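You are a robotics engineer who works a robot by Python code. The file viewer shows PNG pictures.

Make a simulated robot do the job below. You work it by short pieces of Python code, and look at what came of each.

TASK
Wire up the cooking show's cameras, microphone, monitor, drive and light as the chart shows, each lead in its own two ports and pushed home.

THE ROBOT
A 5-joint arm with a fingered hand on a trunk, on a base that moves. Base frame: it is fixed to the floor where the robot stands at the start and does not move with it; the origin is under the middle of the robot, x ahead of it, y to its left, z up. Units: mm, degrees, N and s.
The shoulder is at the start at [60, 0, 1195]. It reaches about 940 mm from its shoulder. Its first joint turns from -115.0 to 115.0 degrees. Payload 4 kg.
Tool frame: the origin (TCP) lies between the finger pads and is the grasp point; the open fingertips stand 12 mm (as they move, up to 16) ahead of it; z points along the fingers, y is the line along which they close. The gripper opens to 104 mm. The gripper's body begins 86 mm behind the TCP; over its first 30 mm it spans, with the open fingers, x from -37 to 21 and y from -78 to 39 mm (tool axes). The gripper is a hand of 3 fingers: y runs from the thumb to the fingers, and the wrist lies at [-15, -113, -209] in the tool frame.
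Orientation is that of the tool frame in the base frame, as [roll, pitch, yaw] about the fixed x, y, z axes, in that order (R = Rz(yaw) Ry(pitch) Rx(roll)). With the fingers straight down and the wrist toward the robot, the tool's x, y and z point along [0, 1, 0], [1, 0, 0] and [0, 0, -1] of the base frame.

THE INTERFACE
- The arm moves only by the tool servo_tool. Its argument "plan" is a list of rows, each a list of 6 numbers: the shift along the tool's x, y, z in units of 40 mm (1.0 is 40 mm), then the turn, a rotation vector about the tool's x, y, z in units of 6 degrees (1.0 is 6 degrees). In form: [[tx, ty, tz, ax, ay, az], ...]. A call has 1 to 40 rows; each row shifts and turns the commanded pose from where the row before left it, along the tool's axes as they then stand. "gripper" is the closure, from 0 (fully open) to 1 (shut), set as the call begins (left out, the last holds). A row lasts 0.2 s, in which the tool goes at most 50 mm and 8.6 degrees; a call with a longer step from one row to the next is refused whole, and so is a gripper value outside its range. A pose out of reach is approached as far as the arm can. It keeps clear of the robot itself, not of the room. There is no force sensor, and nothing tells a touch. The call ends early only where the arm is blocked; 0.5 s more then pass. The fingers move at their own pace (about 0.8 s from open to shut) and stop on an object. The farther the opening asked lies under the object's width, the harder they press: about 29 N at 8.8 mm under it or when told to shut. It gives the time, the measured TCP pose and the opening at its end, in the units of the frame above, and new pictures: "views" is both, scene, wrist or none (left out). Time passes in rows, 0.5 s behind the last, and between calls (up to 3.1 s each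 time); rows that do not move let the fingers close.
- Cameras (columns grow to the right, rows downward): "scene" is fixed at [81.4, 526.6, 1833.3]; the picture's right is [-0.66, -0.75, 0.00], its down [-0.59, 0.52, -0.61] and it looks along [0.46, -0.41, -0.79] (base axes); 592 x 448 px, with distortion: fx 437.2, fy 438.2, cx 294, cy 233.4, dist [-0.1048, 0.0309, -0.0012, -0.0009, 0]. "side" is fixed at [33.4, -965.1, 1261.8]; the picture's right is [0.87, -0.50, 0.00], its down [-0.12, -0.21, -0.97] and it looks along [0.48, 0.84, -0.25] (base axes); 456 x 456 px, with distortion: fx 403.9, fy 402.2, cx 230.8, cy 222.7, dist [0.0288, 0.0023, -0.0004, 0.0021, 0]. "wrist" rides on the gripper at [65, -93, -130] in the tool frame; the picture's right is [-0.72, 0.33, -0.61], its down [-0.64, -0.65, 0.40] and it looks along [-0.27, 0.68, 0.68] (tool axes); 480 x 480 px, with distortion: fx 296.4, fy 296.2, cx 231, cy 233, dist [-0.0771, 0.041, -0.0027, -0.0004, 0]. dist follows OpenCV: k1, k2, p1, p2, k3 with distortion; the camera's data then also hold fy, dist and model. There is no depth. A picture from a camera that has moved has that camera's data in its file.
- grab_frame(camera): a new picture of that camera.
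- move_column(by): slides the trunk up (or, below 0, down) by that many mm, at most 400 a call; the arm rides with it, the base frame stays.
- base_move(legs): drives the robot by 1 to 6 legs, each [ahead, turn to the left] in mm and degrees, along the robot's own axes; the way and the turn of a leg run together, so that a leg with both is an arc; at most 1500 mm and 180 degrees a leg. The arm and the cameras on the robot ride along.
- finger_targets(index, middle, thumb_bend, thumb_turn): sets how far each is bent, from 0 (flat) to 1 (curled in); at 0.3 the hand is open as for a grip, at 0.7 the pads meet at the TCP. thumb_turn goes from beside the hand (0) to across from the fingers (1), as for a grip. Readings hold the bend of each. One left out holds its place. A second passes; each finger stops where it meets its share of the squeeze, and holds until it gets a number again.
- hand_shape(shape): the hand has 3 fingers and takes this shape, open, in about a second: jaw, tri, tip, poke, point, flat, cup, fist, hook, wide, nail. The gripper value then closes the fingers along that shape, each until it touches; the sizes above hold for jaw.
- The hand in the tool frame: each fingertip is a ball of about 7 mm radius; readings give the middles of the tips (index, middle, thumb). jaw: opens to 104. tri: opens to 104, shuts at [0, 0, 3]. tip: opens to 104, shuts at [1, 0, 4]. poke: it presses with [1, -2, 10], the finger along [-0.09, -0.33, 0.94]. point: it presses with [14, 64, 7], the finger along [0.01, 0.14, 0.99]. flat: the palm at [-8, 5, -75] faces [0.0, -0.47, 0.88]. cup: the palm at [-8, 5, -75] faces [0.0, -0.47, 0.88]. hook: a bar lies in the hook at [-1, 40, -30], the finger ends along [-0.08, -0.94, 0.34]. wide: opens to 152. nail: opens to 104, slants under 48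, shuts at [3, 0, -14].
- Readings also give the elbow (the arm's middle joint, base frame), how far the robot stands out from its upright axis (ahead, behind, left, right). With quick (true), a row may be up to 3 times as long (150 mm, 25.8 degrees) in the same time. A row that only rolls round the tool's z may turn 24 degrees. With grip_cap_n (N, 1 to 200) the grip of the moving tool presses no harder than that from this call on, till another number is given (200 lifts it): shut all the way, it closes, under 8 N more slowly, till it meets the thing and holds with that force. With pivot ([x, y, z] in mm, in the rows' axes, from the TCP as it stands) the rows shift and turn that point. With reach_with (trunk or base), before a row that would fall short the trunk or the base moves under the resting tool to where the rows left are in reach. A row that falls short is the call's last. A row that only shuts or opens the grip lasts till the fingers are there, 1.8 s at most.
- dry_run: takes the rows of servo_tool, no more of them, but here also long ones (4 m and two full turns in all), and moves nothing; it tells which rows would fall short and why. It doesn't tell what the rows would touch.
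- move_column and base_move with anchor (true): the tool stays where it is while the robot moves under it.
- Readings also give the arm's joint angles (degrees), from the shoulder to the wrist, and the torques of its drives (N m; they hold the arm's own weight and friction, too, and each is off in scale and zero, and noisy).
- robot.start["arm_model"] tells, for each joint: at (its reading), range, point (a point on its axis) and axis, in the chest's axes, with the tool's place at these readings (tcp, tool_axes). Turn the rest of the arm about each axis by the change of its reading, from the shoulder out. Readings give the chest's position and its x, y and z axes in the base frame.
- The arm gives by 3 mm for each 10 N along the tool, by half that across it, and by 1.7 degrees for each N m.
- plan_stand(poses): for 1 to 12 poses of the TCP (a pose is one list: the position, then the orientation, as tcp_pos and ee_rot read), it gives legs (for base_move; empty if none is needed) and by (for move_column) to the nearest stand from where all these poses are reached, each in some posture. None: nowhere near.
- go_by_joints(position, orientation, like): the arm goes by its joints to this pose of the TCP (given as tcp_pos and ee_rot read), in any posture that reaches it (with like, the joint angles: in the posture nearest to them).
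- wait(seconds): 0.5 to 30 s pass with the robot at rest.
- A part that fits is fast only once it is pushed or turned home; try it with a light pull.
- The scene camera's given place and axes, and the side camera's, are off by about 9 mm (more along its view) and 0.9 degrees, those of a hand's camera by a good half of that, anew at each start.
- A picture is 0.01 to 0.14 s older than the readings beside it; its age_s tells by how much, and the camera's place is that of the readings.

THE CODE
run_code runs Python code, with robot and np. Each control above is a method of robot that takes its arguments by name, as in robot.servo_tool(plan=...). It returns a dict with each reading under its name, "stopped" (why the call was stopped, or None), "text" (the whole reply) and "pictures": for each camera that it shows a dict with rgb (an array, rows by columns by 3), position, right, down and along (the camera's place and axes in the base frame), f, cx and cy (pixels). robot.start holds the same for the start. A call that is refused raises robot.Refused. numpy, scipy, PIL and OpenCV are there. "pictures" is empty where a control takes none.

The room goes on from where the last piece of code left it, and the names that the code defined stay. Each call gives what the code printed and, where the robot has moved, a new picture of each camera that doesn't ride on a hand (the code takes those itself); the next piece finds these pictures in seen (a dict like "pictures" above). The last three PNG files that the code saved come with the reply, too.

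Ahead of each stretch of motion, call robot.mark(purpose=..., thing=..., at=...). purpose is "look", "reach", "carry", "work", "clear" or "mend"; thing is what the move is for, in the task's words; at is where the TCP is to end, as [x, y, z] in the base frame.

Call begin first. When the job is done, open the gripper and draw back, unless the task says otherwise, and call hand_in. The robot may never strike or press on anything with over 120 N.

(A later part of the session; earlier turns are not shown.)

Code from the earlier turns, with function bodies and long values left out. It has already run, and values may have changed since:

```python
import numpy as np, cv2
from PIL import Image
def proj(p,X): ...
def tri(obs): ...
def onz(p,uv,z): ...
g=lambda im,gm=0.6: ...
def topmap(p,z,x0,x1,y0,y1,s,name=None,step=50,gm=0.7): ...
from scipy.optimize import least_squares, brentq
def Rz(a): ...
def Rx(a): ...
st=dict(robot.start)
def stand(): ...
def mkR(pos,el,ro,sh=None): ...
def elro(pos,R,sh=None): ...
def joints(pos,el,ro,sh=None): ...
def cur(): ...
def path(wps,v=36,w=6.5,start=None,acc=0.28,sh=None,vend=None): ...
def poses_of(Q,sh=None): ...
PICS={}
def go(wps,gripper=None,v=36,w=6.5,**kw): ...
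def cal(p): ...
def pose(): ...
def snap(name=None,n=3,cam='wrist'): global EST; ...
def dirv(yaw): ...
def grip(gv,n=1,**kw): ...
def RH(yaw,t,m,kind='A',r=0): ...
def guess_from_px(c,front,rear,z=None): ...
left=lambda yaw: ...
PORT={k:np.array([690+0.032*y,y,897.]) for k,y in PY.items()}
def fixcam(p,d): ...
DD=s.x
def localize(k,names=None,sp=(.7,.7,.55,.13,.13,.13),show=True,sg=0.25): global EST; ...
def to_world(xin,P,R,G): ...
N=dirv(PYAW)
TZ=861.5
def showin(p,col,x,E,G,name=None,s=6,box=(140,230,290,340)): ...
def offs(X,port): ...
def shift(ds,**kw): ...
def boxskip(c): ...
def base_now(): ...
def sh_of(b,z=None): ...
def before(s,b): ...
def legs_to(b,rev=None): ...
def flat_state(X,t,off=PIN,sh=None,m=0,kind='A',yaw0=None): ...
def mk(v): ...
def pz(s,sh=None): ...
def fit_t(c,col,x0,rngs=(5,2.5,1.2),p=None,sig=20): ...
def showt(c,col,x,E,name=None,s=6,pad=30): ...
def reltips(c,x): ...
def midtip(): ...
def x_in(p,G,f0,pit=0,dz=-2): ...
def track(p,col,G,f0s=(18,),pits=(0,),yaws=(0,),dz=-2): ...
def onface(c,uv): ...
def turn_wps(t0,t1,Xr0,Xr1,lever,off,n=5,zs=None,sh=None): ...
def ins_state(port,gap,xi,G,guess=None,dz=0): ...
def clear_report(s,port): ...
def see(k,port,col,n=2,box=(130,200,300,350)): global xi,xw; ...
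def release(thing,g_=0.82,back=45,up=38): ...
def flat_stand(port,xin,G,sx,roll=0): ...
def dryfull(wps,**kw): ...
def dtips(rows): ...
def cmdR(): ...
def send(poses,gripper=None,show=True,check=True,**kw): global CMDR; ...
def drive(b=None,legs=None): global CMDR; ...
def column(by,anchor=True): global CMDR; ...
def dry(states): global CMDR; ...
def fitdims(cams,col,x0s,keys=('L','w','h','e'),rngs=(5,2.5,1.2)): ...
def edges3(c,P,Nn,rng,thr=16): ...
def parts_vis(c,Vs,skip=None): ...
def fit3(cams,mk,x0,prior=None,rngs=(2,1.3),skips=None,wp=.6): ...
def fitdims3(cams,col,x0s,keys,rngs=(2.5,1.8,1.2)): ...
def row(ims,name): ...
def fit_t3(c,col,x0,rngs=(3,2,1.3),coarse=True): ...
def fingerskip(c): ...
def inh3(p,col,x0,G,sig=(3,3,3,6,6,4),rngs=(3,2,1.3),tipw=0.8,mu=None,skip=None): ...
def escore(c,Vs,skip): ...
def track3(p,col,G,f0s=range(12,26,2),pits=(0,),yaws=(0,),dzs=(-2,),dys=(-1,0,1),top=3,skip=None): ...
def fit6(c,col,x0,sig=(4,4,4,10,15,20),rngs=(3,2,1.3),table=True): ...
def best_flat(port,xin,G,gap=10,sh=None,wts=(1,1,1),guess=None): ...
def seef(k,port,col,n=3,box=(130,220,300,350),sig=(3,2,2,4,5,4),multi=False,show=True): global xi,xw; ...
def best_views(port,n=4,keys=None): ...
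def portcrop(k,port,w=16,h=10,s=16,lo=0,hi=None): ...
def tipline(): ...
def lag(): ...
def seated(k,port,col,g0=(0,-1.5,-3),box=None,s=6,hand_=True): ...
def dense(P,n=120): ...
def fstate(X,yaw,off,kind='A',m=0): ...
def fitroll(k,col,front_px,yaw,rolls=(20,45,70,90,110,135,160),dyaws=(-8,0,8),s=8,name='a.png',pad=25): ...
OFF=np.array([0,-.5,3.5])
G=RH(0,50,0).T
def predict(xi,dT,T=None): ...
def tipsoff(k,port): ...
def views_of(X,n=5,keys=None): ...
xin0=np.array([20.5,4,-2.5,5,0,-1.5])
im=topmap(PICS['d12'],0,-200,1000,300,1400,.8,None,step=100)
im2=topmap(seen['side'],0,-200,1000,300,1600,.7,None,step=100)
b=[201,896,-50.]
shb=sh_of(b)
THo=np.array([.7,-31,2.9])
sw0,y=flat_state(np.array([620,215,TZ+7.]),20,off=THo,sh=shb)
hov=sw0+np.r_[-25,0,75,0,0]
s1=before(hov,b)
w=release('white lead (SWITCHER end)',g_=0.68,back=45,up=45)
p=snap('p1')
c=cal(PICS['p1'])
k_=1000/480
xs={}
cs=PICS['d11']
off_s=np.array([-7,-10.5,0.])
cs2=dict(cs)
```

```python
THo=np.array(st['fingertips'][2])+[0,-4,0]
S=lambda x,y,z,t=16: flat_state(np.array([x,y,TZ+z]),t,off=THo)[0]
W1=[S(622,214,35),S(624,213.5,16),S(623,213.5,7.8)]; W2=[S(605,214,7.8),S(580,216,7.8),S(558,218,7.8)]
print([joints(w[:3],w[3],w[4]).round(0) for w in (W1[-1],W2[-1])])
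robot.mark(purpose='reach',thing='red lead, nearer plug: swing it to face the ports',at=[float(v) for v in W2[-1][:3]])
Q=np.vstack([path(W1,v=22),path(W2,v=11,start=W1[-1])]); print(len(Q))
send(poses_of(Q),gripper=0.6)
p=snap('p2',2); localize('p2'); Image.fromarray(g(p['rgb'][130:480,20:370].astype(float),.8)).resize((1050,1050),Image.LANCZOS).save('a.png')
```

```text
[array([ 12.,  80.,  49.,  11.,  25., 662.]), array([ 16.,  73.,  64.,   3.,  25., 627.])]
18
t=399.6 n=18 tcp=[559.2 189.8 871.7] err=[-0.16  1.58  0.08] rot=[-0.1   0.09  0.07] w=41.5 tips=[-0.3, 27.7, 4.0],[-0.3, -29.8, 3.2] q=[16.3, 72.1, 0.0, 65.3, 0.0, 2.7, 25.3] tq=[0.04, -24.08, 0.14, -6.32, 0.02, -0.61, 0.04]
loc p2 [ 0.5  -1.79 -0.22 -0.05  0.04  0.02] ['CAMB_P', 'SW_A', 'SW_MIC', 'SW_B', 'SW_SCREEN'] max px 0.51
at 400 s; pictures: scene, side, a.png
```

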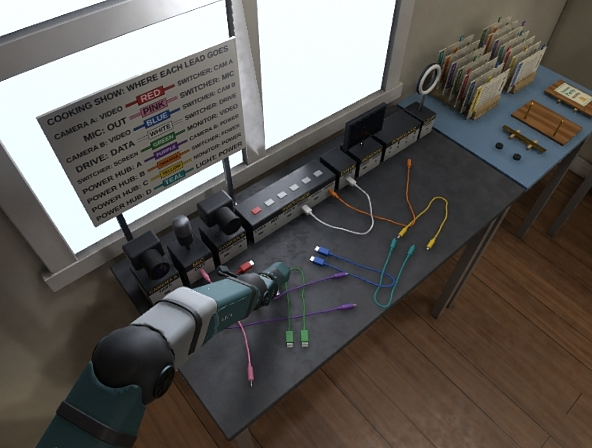

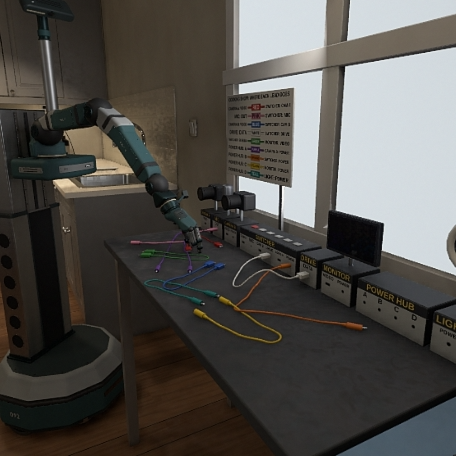

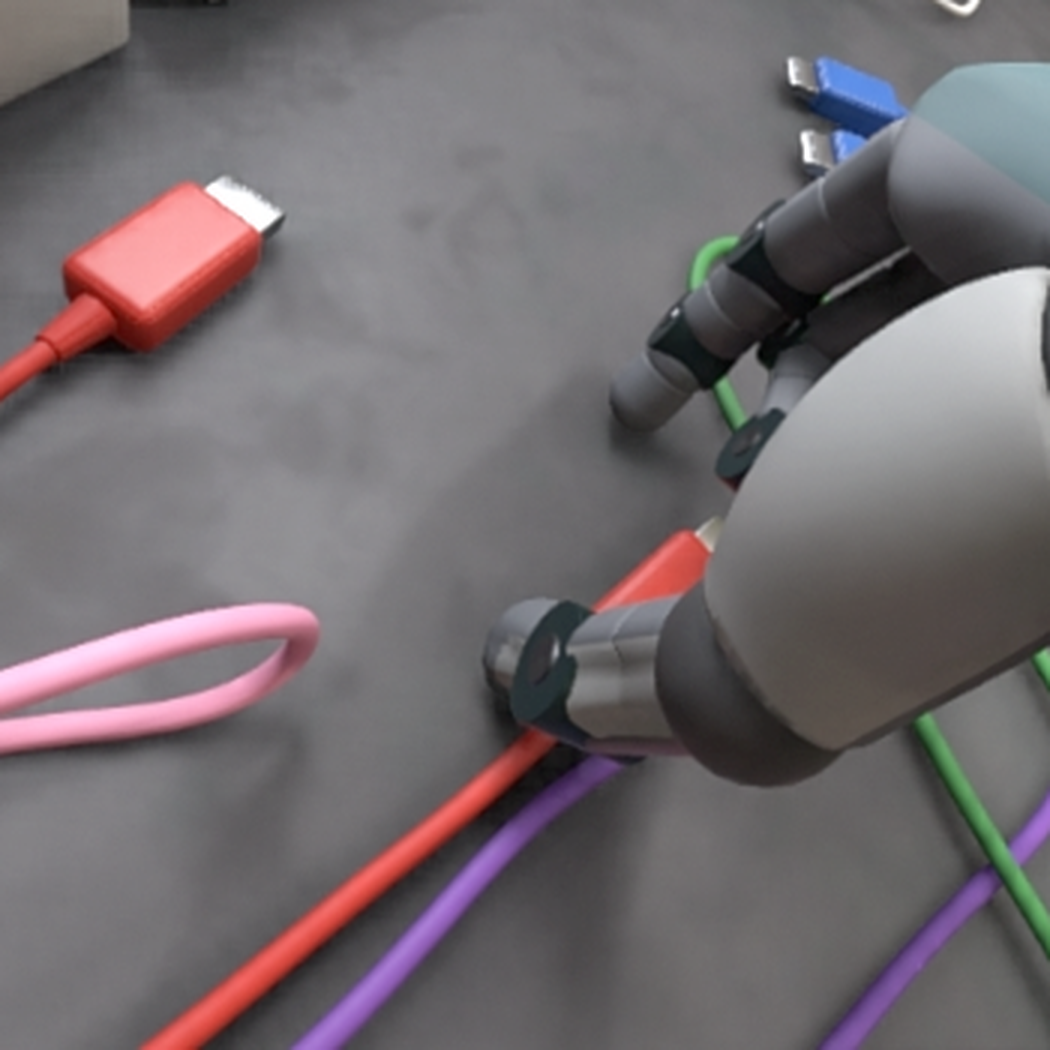

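```python
print([(j['range']) for j in robot.start['arm_model']['joints']] if 'joints' in robot.start['arm_model'] else robot.start['arm_model'])
for shxy in ((227,845),(345,725),(400,725),(470,734),(560,730)):
    sh=np.r_[shxy,1236,-60]
    o=[]
    for X in ([545,200],[605,195],[645,197]):
        s_,y=flat_state(np.r_[X,TZ+7.5],52,off=OFF,sh=sh); o.append((round(y),joints(s_[:3],s_[3],s_[4],sh).round(0)[[2,3,5]].tolist()))
    s_,e=best_flat('CAMA',xin0,G,gap=10,sh=sh); print(shxy,o,'CAMA',e.round(1),joints(s_[:3],s_[3],s_[4],sh).round(0))
c=cal(PICS['p2'])
print(onz(c,(20+700/3,130+533/3),TZ+11),onz(c,(20+600/3,130+605/3),TZ+11),onz(c,(20+540/3,130+740/3),TZ+4),onz(c,(20+170/3,130+1040/3),TZ+4))
```

```text
{'at': [-69.55, -17.3, 0.0, 132.67, 0.0, 27.64, 0.65], 'range': [[-112.0, 112.0], [-18.0, 155.0], [0.0, 0.0], [2.0, 147.0], [0.0, 0.0], [-115.0, 115.0], [-172.0, 172.0]], 'point': [[60.0, -0.1, -99.9], [60.0, -0.1, 0.1], [49.4, -28.5, 97.3], [37.2, -61.3, 335.2], [78.6, 49.8, 320.3], [154.8, 253.9, 217.0], [169.5, 293.4, 161.1]], 'axis': [[0.0, 0.0001, -1.0], [-0.937, 0.3494, 0.0001], [0.0, 0.0, 0.0], [-0.937, 0.3494, 0.0001], [0.0, 0.0, 0.0], [-0.937, 0.3494, 0.0001], [0.2102, 0.5639, -0.7986]], 'slides': [False, False, False, False, False, False, False], 'tcp': [179.9, 365.8, 7.9], 'tool_axes': [[-0.9337, 0.3579, 0.0069], [0.3579, 0.9338, 0.0], [-0.0065, 0.0024, -1.0]]}
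(227, 845) [(-23, [83.0, -37.0, 569.0]), (-19, [74.0, -31.0, 599.0]), (-16, [68.0, -28.0, 616.0])] CAMA [ 0.5 -0.5  1.1] [-11.  63. 105. -46.  65. 481.]
(345, 725) [(-30, [116.0, -62.0, 433.0]), (-24, [111.0, -57.0, 456.0]), (-21, [108.0, -55.0, 471.0])] CAMA [ 0.1 -0.1  0.3] [-10.  60. 134. -72.  65. 338.]
(400, 725) [(-35, [119.0, -64.0, 419.0]), (-29, [115.0, -61.0, 438.0]), (-25, [112.0, -59.0, 449.0])] CAMA [-1.3  1.8 -3.7] [ -5.  61. 140. -79.  62. 308.]
(470, 734) [(-43, [120.0, -65.0, 414.0]), (-36, [117.0, -63.0, 427.0]), (-32, [115.0, -61.0, 435.0])] CAMA [-2.9  5.8 -9.9] [  4.  61. 145. -84.  57. 280.]
(560, 730) [(-52, [121.0, -67.0, 407.0]), (-46, [120.0, -66.0, 412.0]), (-42, [119.0, -65.0, 415.0])] CAMA [ -3.3  12.8 -17.9] [ 17.  62. 151. -88.  49. 244.]
[541.7 183.7 872.5] [552.28 206.48 872.5 ] [549.86 227.76 865.5 ] [573.22 279.27 865.5 ]
at 400 s; pictures: none, as the robot has not moved
```

```python
IX=np.array(st['fingertips'][0])
S=lambda x,y,z,t=12: flat_state(np.array([x,y,TZ+z]),t,off=IX)[0]
s0=cur()
W1=[s0+np.r_[6,2,22,0,0],s0+np.r_[15,25,70,0,0],S(625,390,75),S(634,419,35),S(634,420,8)]; W2=[S(605,422,7.8),S(560,413,7.8),S(505,396,7.8)]
print([joints(w[:3],w[3],w[4]).round(0) for w in (W1[-1],W2[-1])])
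robot.mark(purpose='reach',thing='red lead: turn it by its bend so its plugs face the ports',at=[float(v) for v in W2[-1][:3]])
Q=np.vstack([path(W1,v=36),path(W2,v=18,start=W1[-1])]); print(len(Q))
send(poses_of(Q))
p=snap('p3',2); localize('p3'); Image.fromarray(g(p['rgb'].astype(float),.8)).resize((1000,1000),Image.LANCZOS).save('a.png')
topmap(cal(p),TZ+5,380,700,100,480,2.6,'b.png');
```

```text
[array([ -1.,  54., 109., -22.,  19., 465.]), array([ 11.,  51., 121., -30.,  19., 409.])]
25
t=405.1 n=25 tcp=[498.4 423.9 873.3] err=[0.74 1.18 0.03] rot=[-0.31  0.02  0.2 ] w=42.0 tips=[-0.3, 27.7, 4.0],[-0.3, -29.8, 3.2] q=[11.2, 51.1, 0.0, 120.9, 0.0, -30.8, 19.3] tq=[0.67, -16.52, 0.29, -2.13, -0.03, -0.32, 0.01]
loc p3 [-0.2  -0.72  0.17  0.12 -0.04  0.05] ['CAMB_V', 'CAMB_P', 'SW_A', 'SW_MIC', 'SW_B', 'SW_SCREEN'] max px 0.27
at 405 s; pictures: scene, side, a.png, b.png
```

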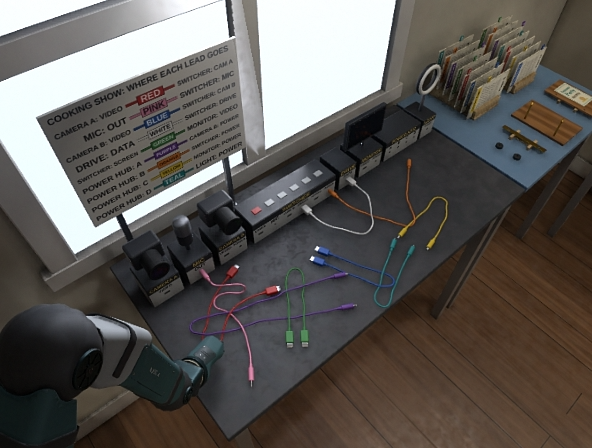

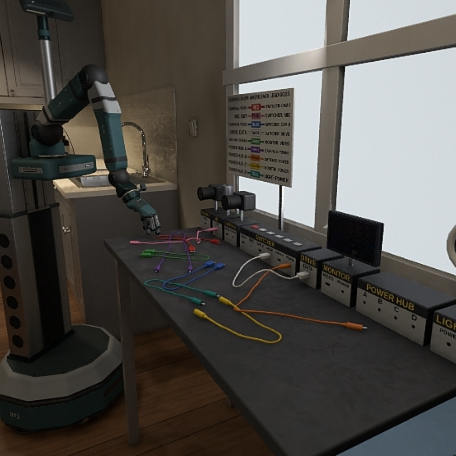

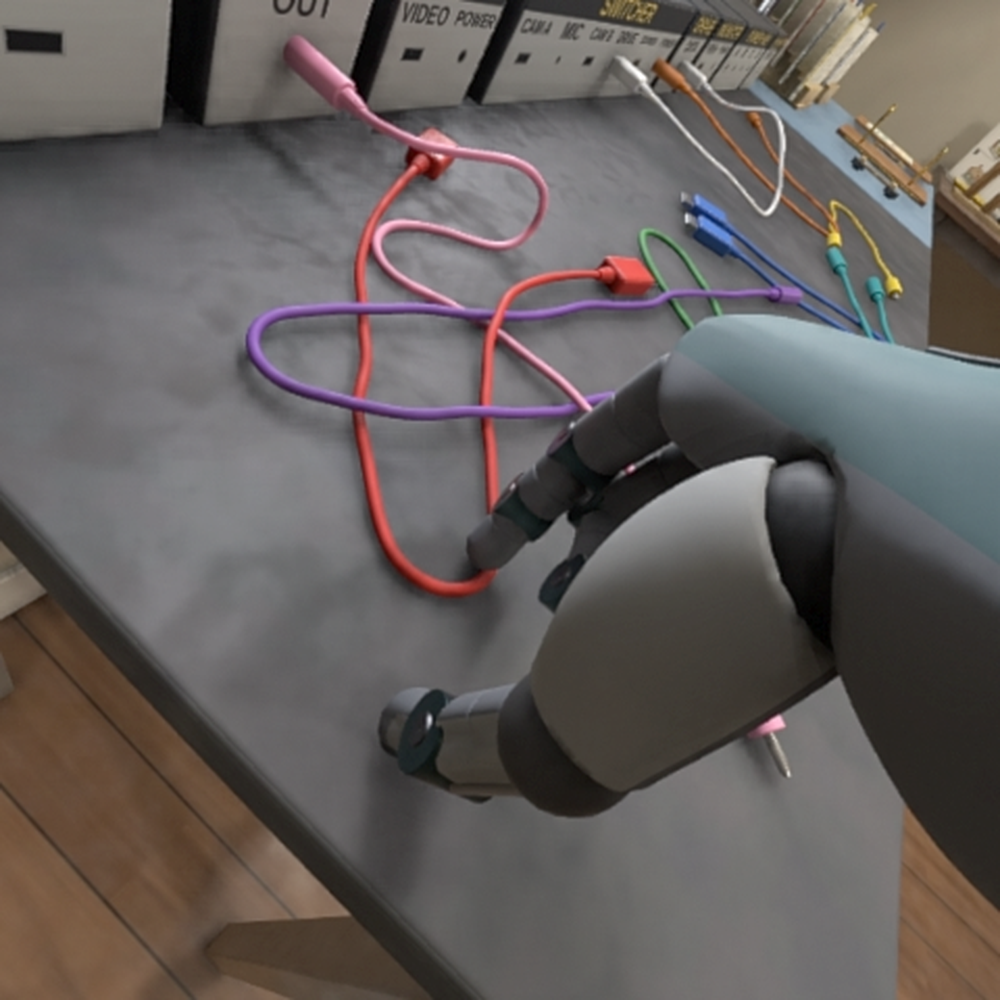

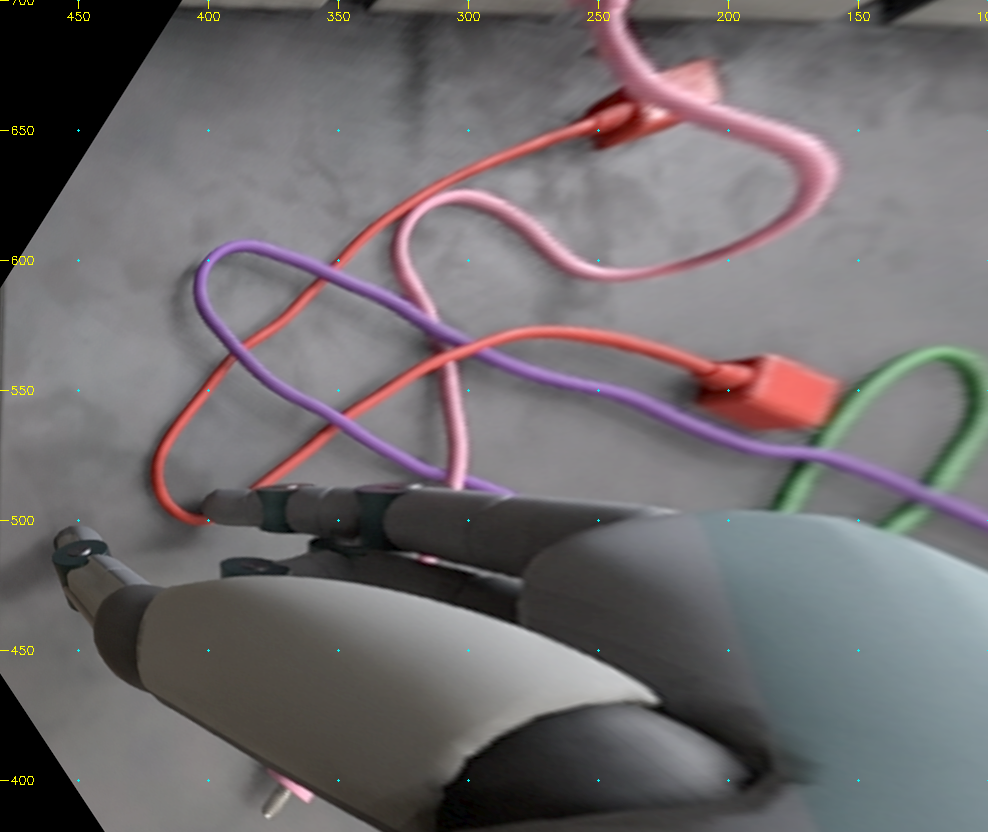

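```python
W2=[S(470,407,7.8),S(418,422,7.8)]
print([joints(w[:3],w[3],w[4]).round(0) for w in W2])
robot.mark(purpose='reach',thing='red lead: draw it by its bend from under the pink lead',at=[float(v) for v in W2[-1][:3]])
go(W2,v=16)
p=snap('p4',2); localize('p4'); Image.fromarray(g(p['rgb'][:330,30:360].astype(float),.8)).resize((990,990),Image.LANCZOS).save('a.png')
ps=snap('d13',2,'scene'); cs=fixcam(ps,DD); cs['position']=cs['position']+off_s; PICS['d13']=cs
topmap(cs,TZ+5,330,700,130,490,3,'b.png');
def scene(name,n=2):
    cs=fixcam(snap(None,n,'scene'),DD); cs['position']=cs['position']+off_s; PICS[name]=cs; return cs
```

```text
[array([ 14.,  50., 125., -34.,  19., 384.]), array([ 19.,  49., 132., -40.,  19., 351.])]
t=407.1 n=9 tcp=[415.5 450.2 875.2] err=[1.15 0.74 1.93] rot=[-0.37 -0.24  0.16] w=41.7 tips=[-0.3, 27.7, 4.0],[-0.3, -29.8, 3.2] q=[18.8, 49.0, 0.0, 132.1, 0.0, -40.2, 19.4] tq=[0.89, -12.85, 0.22, 0.68, -0.02, 0.5, -0.02]
at 407 s; pictures: scene, side, a.png, b.png
```

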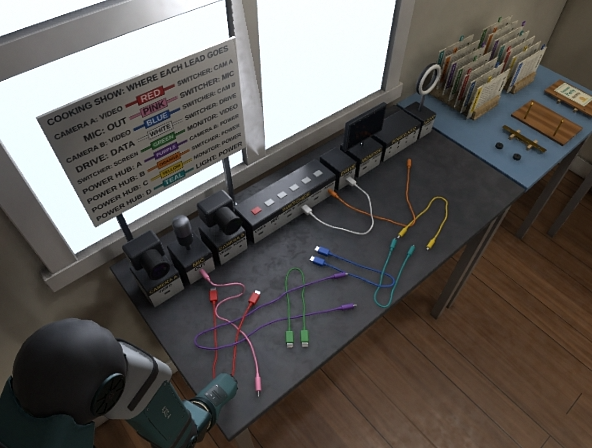

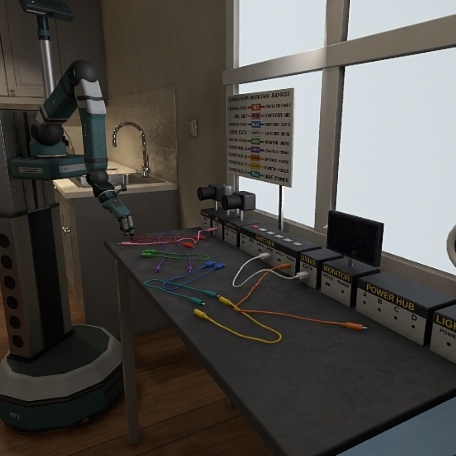

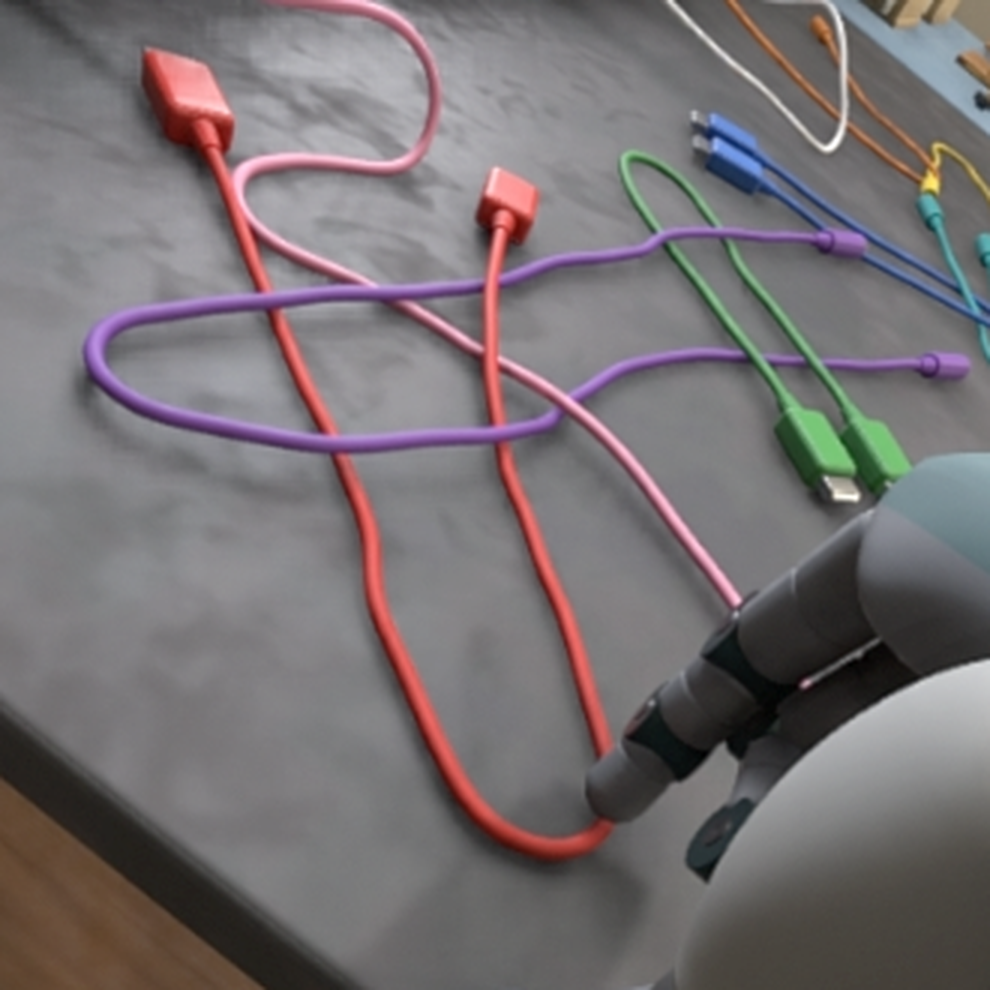

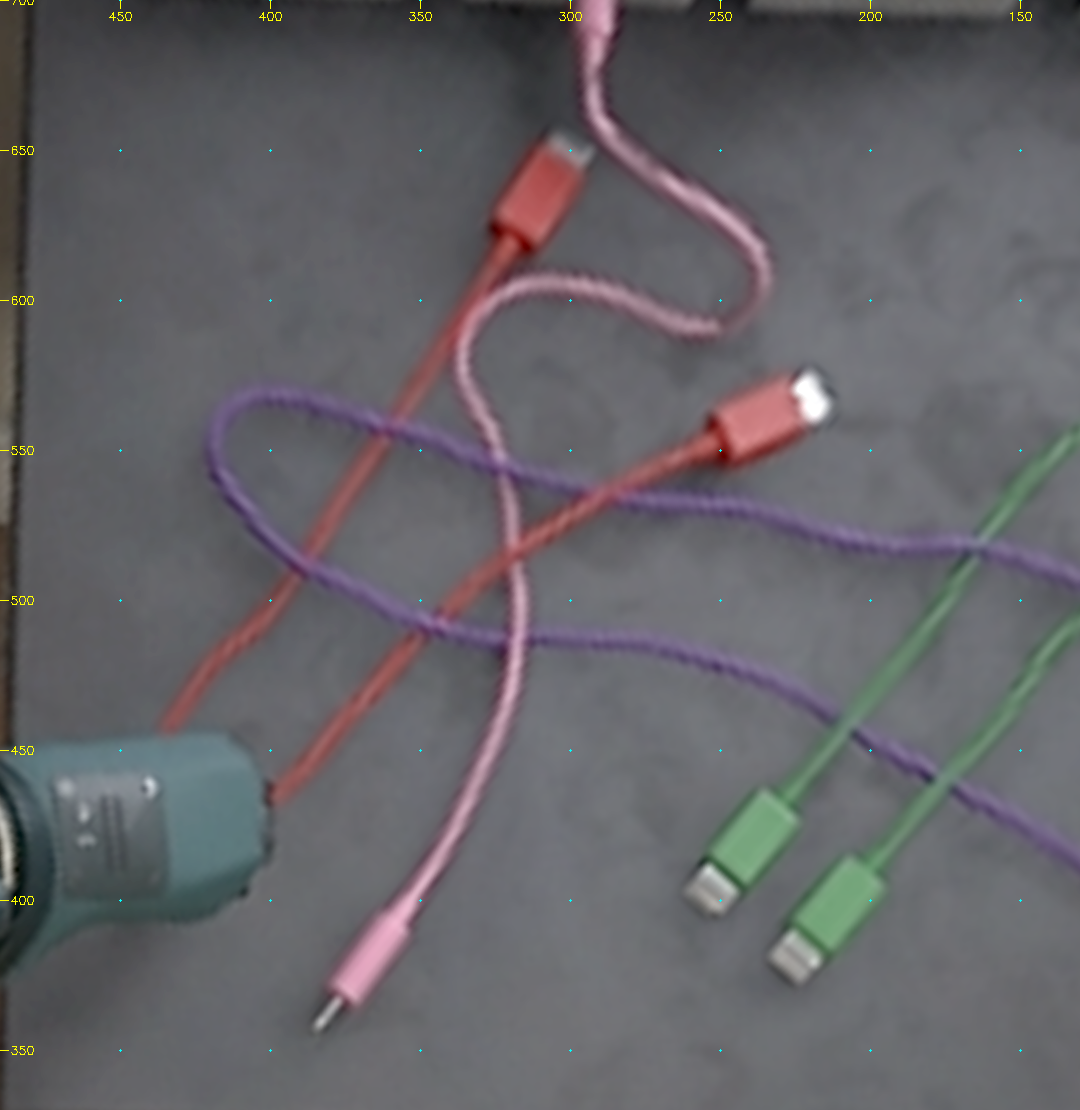

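```python
cs=PICS['d13']
xw=np.array([643,305,TZ+5.85,-34,0,0.])
def flat_pick(xw,f0=18,t=50,z=7.4,off=OFF,sh=None):
    X=xw[:3]-dirv(xw[3])*f0; X[2]=TZ+z; s_,y=flat_state(X,t,off=off,sh=sh); return s_,y
s_,y=flat_pick(xw); zt=mkR(s_[:3],s_[3],s_[4])[:,2]; print(s_,y,joints(s_[:3],s_[3],s_[4]))
pre=s_+np.r_[-zt*28+[0,4,6],0,0]; s0=cur()
robot.mark(purpose='reach',thing='red lead, plug for CAMERA A',at=[float(v) for v in s_[:3]])
go([s0+np.r_[3,0,25,0,0],np.r_[500,400,925,40,42],pre],gripper=0.63)
p=snap('p5',2); localize('p5'); c=cal(p); xw,E,res,sd=fit_t3(c,'red',xw[[0,1,3]]); print(xw,res,reltips(c,xw)); showt(c,'red',xw,E,'a.png',s=4,pad=80)
```

```text
[625.35 315.13 871.15  30.89  63.21] -11.880460435168846 [  7.3   68.64  95.8  -43.54  63.21 520.75]
t=410.2 n=12 tcp=[605.1 324.9 894.2] err=[ 0.74  1.36 -0.95] rot=[0.02 0.1  0.02] w=40.7 tips=[0.3, 25.8, 3.7],[-0.1, -26.6, 2.4] q=[8.5, 63.8, 0.0, 102.6, 0.0, -45.4, 63.2] tq=[0.11, -20.16, 0.3, -3.56, 0.01, -1.06, 0.01]
loc p5 [-0.78 -1.64  0.16  0.08 -0.02 -0.  ] ['CAMB_V', 'CAMB_P', 'SW_A', 'SW_MIC', 'SW_B'] max px 0.22
[642.69 302.83 867.35 -32.64   0.     0.  ] [0.15] [[-31.99 -27.11  24.7 ]
 [-50.77  21.82  25.31]]
at 410 s; pictures: scene, side, a.png
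```

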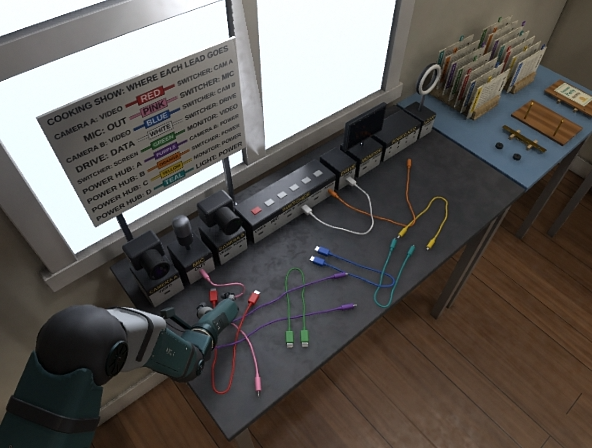

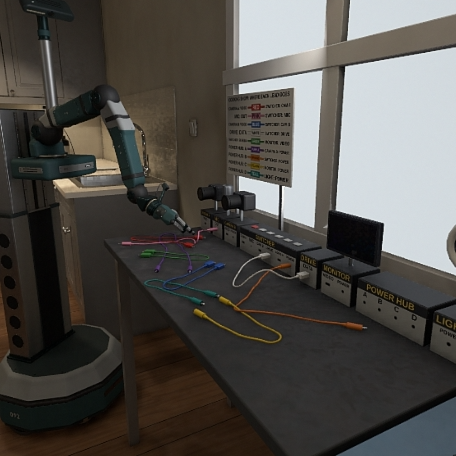

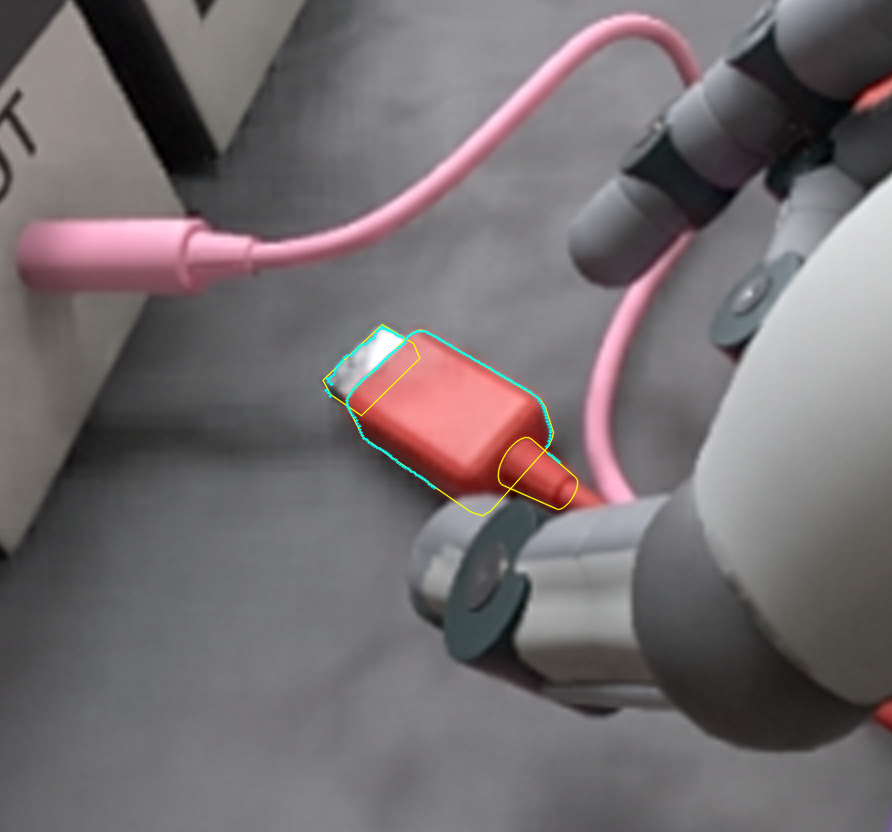

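```python
s_,y=flat_pick(xw,f0=16.5); zt=mkR(s_[:3],s_[3],s_[4])[:,2]
go([s_+np.r_[-zt*8+[0,0,4],0,0],s_],gripper=0.68,v=12)
robot.mark(purpose='carry',thing='red lead to CAMERA A: VIDEO',at=[float(v) for v in PORT['CAMA']-N*20])
grip(1.0,grip_cap_n=6)
p=snap('p6',2); localize('p6'); xi,xw,E,q=track3(p,'red',G,f0s=range(13,25,2),pits=(0,),yaws=(-14,-8,-2,4),dzs=(-2,0)); showin(p,'red',xi,E,G,'a.png',box=(130,210,300,350)); print(best_flat('CAMA',xi,G))
```

```text
t=412.0 n=7 tcp=[625.6 314.4 871.4] err=[-0.47  2.61  0.25] rot=[ 0.17 -0.14 -0.2 ] w=30.8 tips=[0.2, 22.9, 3.9],[-0.2, -24.4, 2.7] q=[7.4, 68.6, 0.0, 95.5, 0.0, -43.1, 63.5] tq=[-0.77, -20.36, 0.24, -3.12, -0.01, -0.48, -0.01]
t=412.7 tcp=[625.5, 314.2, 871.4] w=15.1 tips=[[0.0, 16.4, 5.0], [-9.5, -3.1, -47.2], [1.2, -17.7, 4.7]] bend=[0.61, 0.93, 0.64, 1.0] tq=[-0.42, -19.8, 0.1, -2.74, 0.0, -0.38, -0.04]
loc p6 [-0.71 -1.42  0.33  0.1  -0.03 -0.02] ['CAMB_V', 'CAMB_P', 'SW_A', 'SW_MIC', 'SW_B'] max px 0.18
in hand [ 18.69  -5.32  -4.57 -20.53  -2.18  -0.68] sd [0.23 0.26 0.35 0.34 0.54 0.77] [0.08] 182 59 tips [-10.08 -15.59   0.79 -21.56  16.52   1.84] 
world [642.72 302.72 866.98 -32.61  -2.14  -0.43]
(array([673.38, 407.11, 900.02,  31.3 ,  53.  ]), array([ -7.28,   7.65, -17.2 ]))
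at 413 s; pictures: scene, side, a.png
```

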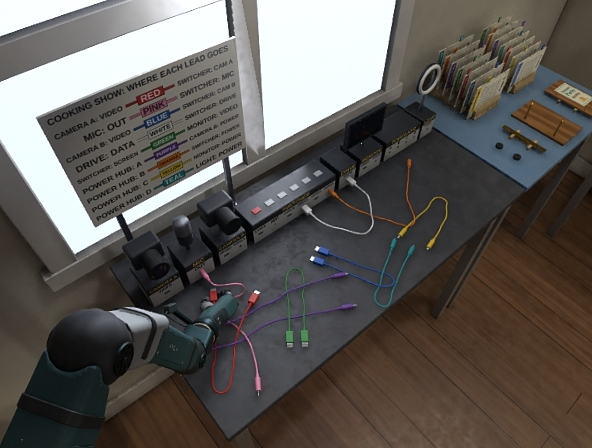

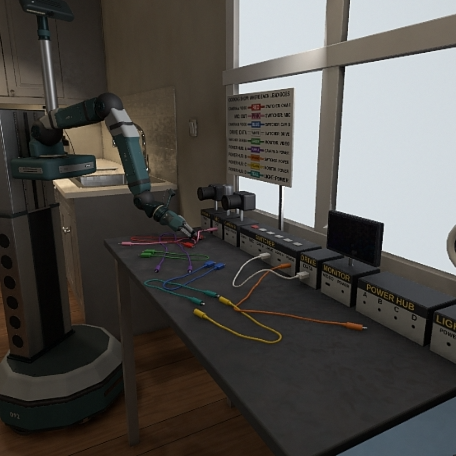

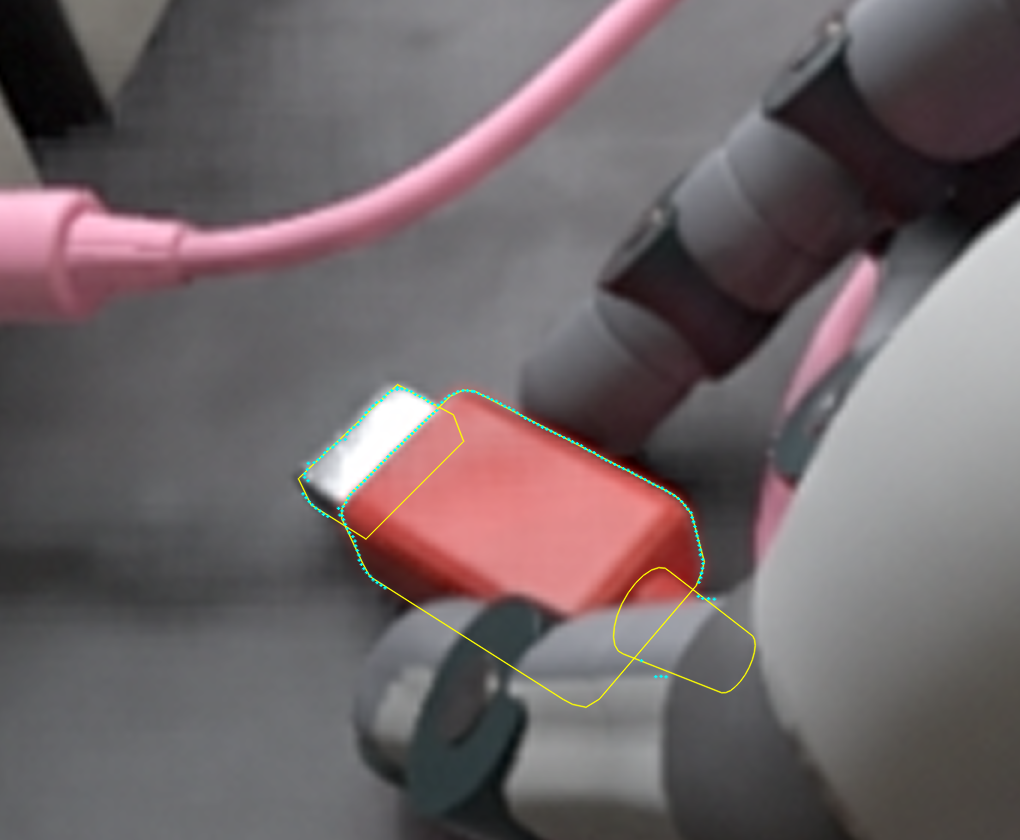

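```python
shift([[0,0,.7],[0,0,1.2],[0,0,1.2]],gripper=1.0,grip_cap_n=12)
p=snap('p7',2); localize('p7',show=False); xi,xw,E,q=track3(p,'red',G,f0s=range(13,25,2),pits=(0,),yaws=(-20,-14,-8,-2,4),dzs=(-2,0)); showin(p,'red',xi,E,G,'a.png',box=(130,210,300,350)); print(best_flat('CAMA',xi,G))
```

```text
t=413.8 n=3 tcp=[625.2 314.3 871.5] err=[-0.35  2.48 -1.23] rot=[0.02 0.09 0.06] w=18.2 tips=[-0.6, 14.9, 4.5],[1.3, -15.5, 1.7] q=[7.4, 68.5, 0.0, 95.6, 0.0, -43.1, 63.4] tq=[-0.31, -21.68, 0.16, -4.2, 0.03, -1.02, 0.07]
in hand [ 18.67  -3.5   -4.79 -13.83  -2.1    0.85] sd [0.21 0.24 0.32 0.37 0.6  0.83] [0.13] 185 62 tips [-12.47 -14.78   1.2  -20.75  14.56   3.72] 
world [642.64 304.66 866.83 -25.91  -2.14   1.11]
(array([673.06, 405.09, 899.27,  29.64,  55.67]), array([ -4.81,   5.09, -12.24]))
at 414 s; pictures: scene, side, a.png
```

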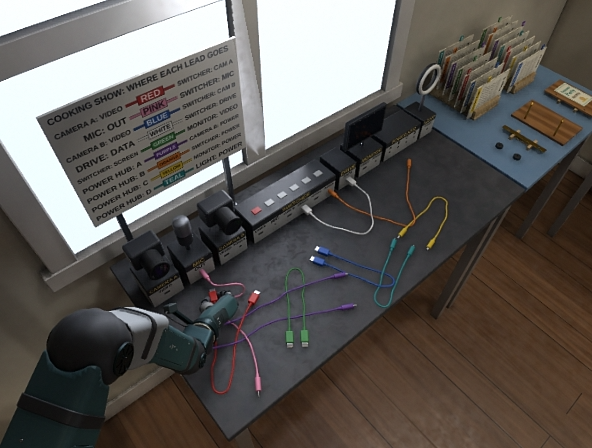

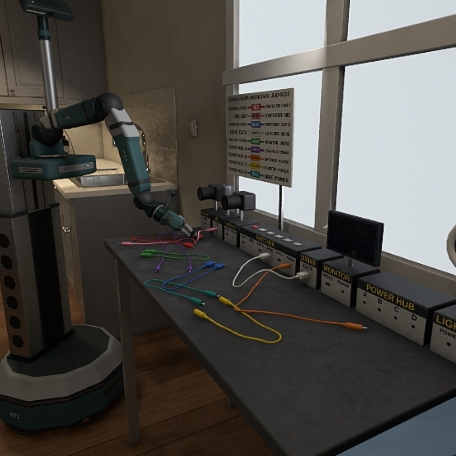

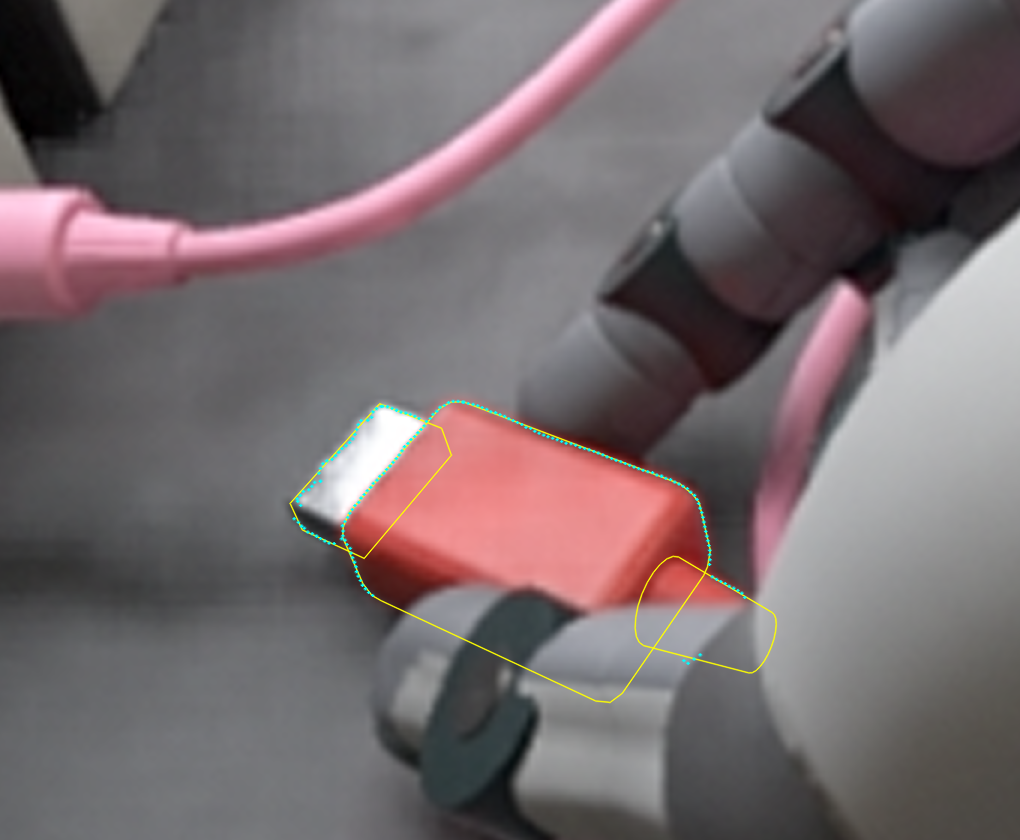

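```python
def rstate(X,t,r,off,sh=None,y0=None):
    sh=stand() if sh is None else sh
    Rf=lambda y: Rz(y)@Rx(r)@RH(0,t,0)
    y0=flat_state(X,t,off=off,sh=sh)[1] if y0 is None else y0
    y=least_squares(lambda v:[elro(X-Rf(v[0])@off,Rf(v[0]),sh)[2]],[y0]).x[0]; P=X-Rf(y)@off; e=elro(P,Rf(y),sh); return np.r_[P,e[0],e[1]],y
P,R=pose(); IX=np.array(st['fingertips'][0]); s1,y=rstate(P+R@IX+[0,0,-.8],51,-5,IX); print(cur(),s1,y)
go([s1],gripper=1.0,grip_cap_n=18,w=3)
grip(1.0,n=3)
p=snap('p8',2); localize('p8',show=False); xi,xw,E,q=track3(p,'red',G,f0s=range(15,23,2),pits=(-3,2),yaws=(-14,-8,-2,4),dzs=(-2,0)); showin(p,'red',xi,E,G,'a.png',box=(130,210,300,350)); print(best_flat('CAMA',xi,G))
```

```text
[625.12 311.97 871.63  31.06  63.4 ] [624.69 312.22 869.4   26.64  60.  ] -10.533591036278196
t=415.4 n=6 tcp=[625.3 314.5 871.1] err=[0.61 2.28 1.7 ] rot=[ 0.19 -0.08 -0.07] w=16.2 tips=[0.7, 13.3, 4.1],[1.6, -14.7, 3.1] q=[7.4, 70.3, 0.0, 95.6, 0.0, -49.1, 60.2] tq=[0.08, -19.13, 0.19, -3.5, 0.0, -0.58, -0.06]
t=416.2 tcp=[625.3, 314.5, 871.1] w=15.5 tips=[[0.3, 13.3, 3.8], [-7.7, -3.3, -59.0], [1.6, -14.7, 3.1]] bend=[0.64, 1.0, 0.64, 1.0] tq=[0.07, -19.68, 0.16, -3.14, -0.02, -0.48, -0.03]
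in hand [ 19.17  -3.37  -4.28 -13.47  -2.48   2.41] sd [0.21 0.23 0.31 0.4  0.64 0.81] [0.14] 186 60 tips [-13.38 -13.33   2.06 -19.67  14.     2.08] 
world [643.22 305.69 868.02 -24.09  -0.29  -1.9 ]
(array([672.45, 404.88, 898.52,  28.37,  55.11]), array([ -4.42,   4.68, -11.83]))
at 416 s; pictures: scene, side, a.png
```

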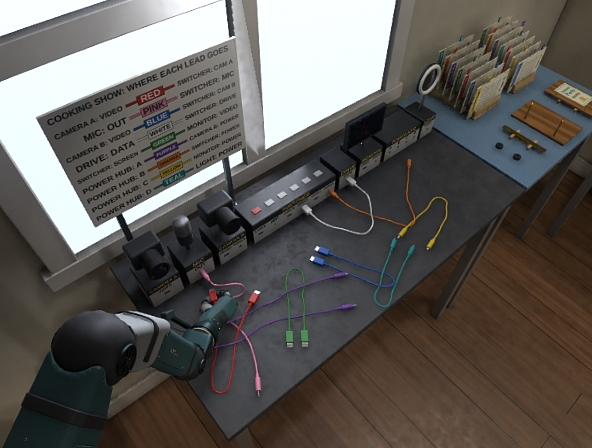

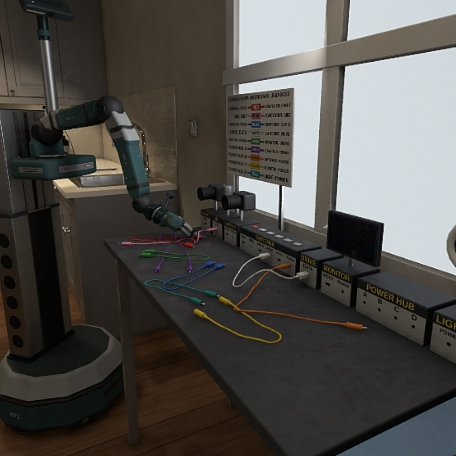

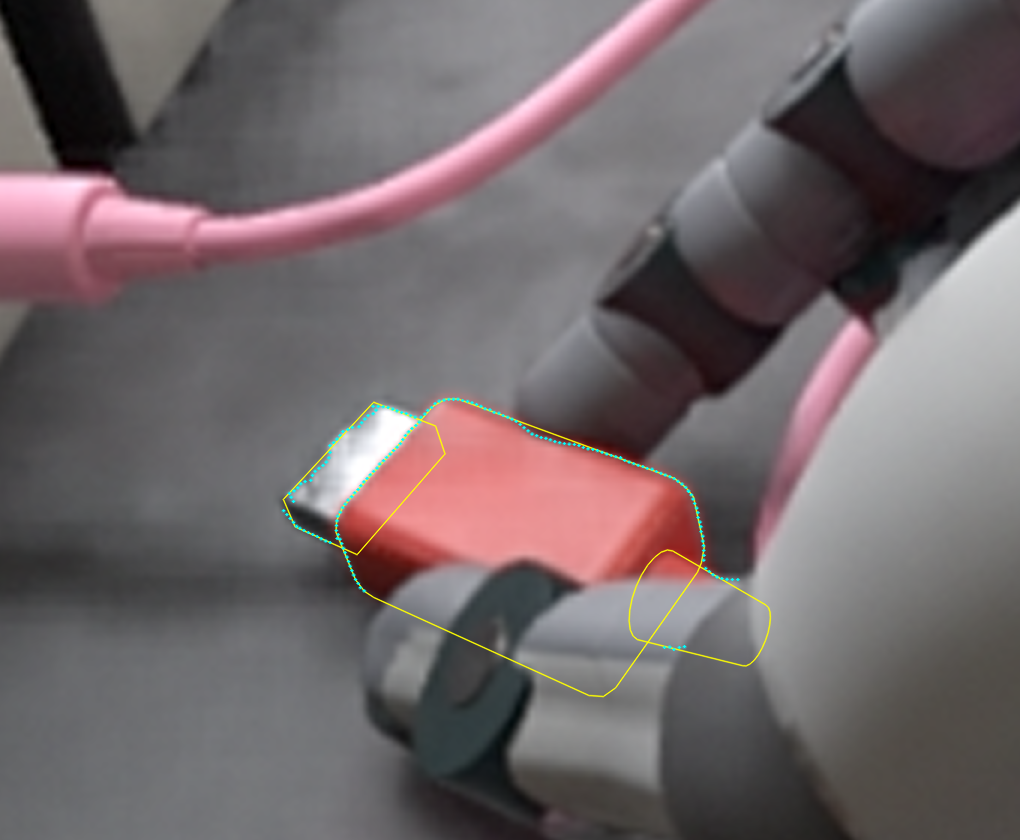

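```python
s0=cur(); s1,y=flat_state(np.array([622,394,TZ+7.9]),50,off=OFF); print(y,s1)
go([s0+np.r_[-5,6,4,0,0],(s0+s1)/2+np.r_[-6,0,7,0,0],s1+np.r_[0,-4,3,0,0],s1],v=22)
grip(0.745,grip_cap_n=200)
p=snap('p9',2); localize('p9'); c=cal(p); x0=to_world(xi,c['P'],c['R'],G); print(x0)
xw,E,res,sd=fit_t3(c,'red',x0[[0,1,3]]); print(xw,res,reltips(c,xw)); showt(c,'red',xw,E,'a.png',s=5,pad=50)
```

```text
-8.151671343878842 [619.28 393.89 871.65  30.89  63.21]
t=418.3 n=8 tcp=[619.7 393.1 871.2] err=[ 0.42 -0.79 -0.45] rot=[ 0.19 -0.03 -0.02] w=16.0 tips=[0.5, 14.7, 4.0],[1.0, -15.1, 2.4] q=[3.6, 65.4, 0.0, 109.0, 0.0, -53.4, 63.3] tq=[-0.73, -18.11, 0.3, -1.59, -0.05, -0.41, 0.0]
t=419.6 tcp=[620.0, 393.3, 870.9] w=28.3 tips=[[-0.4, 20.0, 2.3], [-7.7, -3.3, -59.0], [0.7, -21.5, 2.7]] bend=[0.61, 1.0, 0.59, 1.0] tq=[0.28, -18.2, 0.22, -1.86, -0.03, -0.4, -0.02]
loc p9 [-0.72  2.34  0.84  0.06 -0.07 -0.16] ['CAMA', 'CAMB_V', 'CAMB_P', 'SW_A', 'SW_B'] max px 0.46
[637.64 389.22 867.08 -21.82  -2.62   2.42]
[637.95 389.83 867.35 -18.25   0.     0.  ] [0.1] [[-14.64 -20.1    2.26]
 [-20.77  20.96   2.87]]
at 420 s; pictures: scene, side, a.png
```

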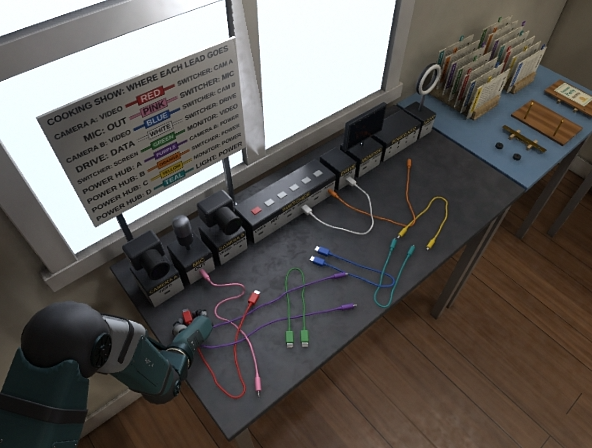

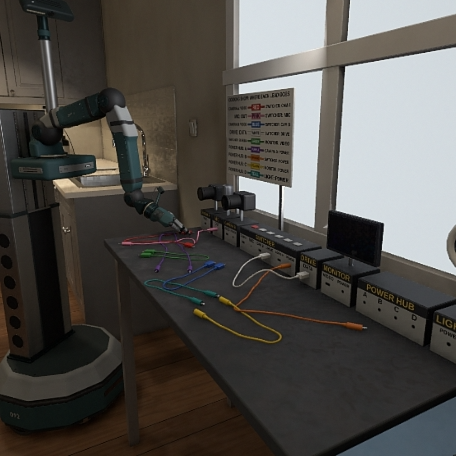

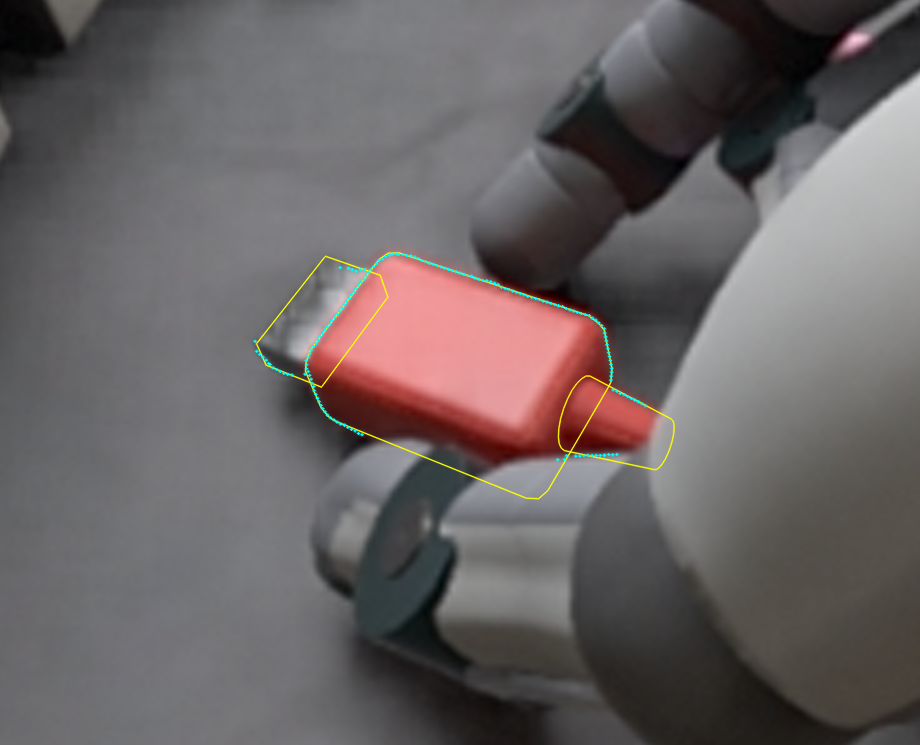

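```python
P,R=pose(); X=P+R@OFF-dirv(-10)*1.3-left(-8)*6.5+[0,0,-.9]; s1,y=rstate(X,49,-2,OFF); print(cur(),s1,y)
go([s1],v=5)
grip(1.0,n=3,grip_cap_n=10)
p=snap('p10',2); localize('p10',show=False); xi,xw,E,q=track3(p,'red',G,f0s=range(16,26,2),pits=(-2,2),yaws=(-8,-3,2,7),dzs=(-2,0)); showin(p,'red',xi,E,G,'a.png',box=(130,210,300,350)); print(best_flat('CAMA',xi,G))
```

```text
[619.18 395.33 871.41  31.02  63.37] [617.04 389.15 870.57  30.18  60.75] -7.323389590684105
t=421.1 n=5 tcp=[618.4 389.1 870. ] err=[ 1.36 -0.05 -0.57] rot=[ 0.04  0.06 -0.04] w=25.5 tips=[0.3, 16.6, 2.7],[1.0, -17.4, 2.4] q=[4.0, 65.8, 0.0, 108.3, 0.0, -53.9, 60.7] tq=[0.53, -18.0, 0.5, -2.68, -0.01, -0.6, -0.01]
t=422.4 tcp=[618.5, 388.7, 869.8] w=20.3 tips=[[1.1, 14.1, 2.0], [-9.4, -3.9, -56.3], [2.0, -14.6, 1.7]] bend=[0.65, 0.99, 0.63, 1.0] tq=[0.1, -18.68, 0.2, -2.28, 0.01, -0.52, -0.04]
in hand [20.42 -2.06 -2.39 -8.41  2.5   3.77] sd [0.18 0.22 0.3  0.48 0.79 1.  ] [0.13] 171 54 tips [-16.12 -14.37   3.6  -19.93  14.08   2.78] 
world [637.52 385.27 868.29 -15.8    1.81   1.65]
(array([671.09, 402.32, 897.54,  30.83,  53.85]), array([-2.42,  2.59, -5.91]))
at 422 s; pictures: scene, side, a.png
```

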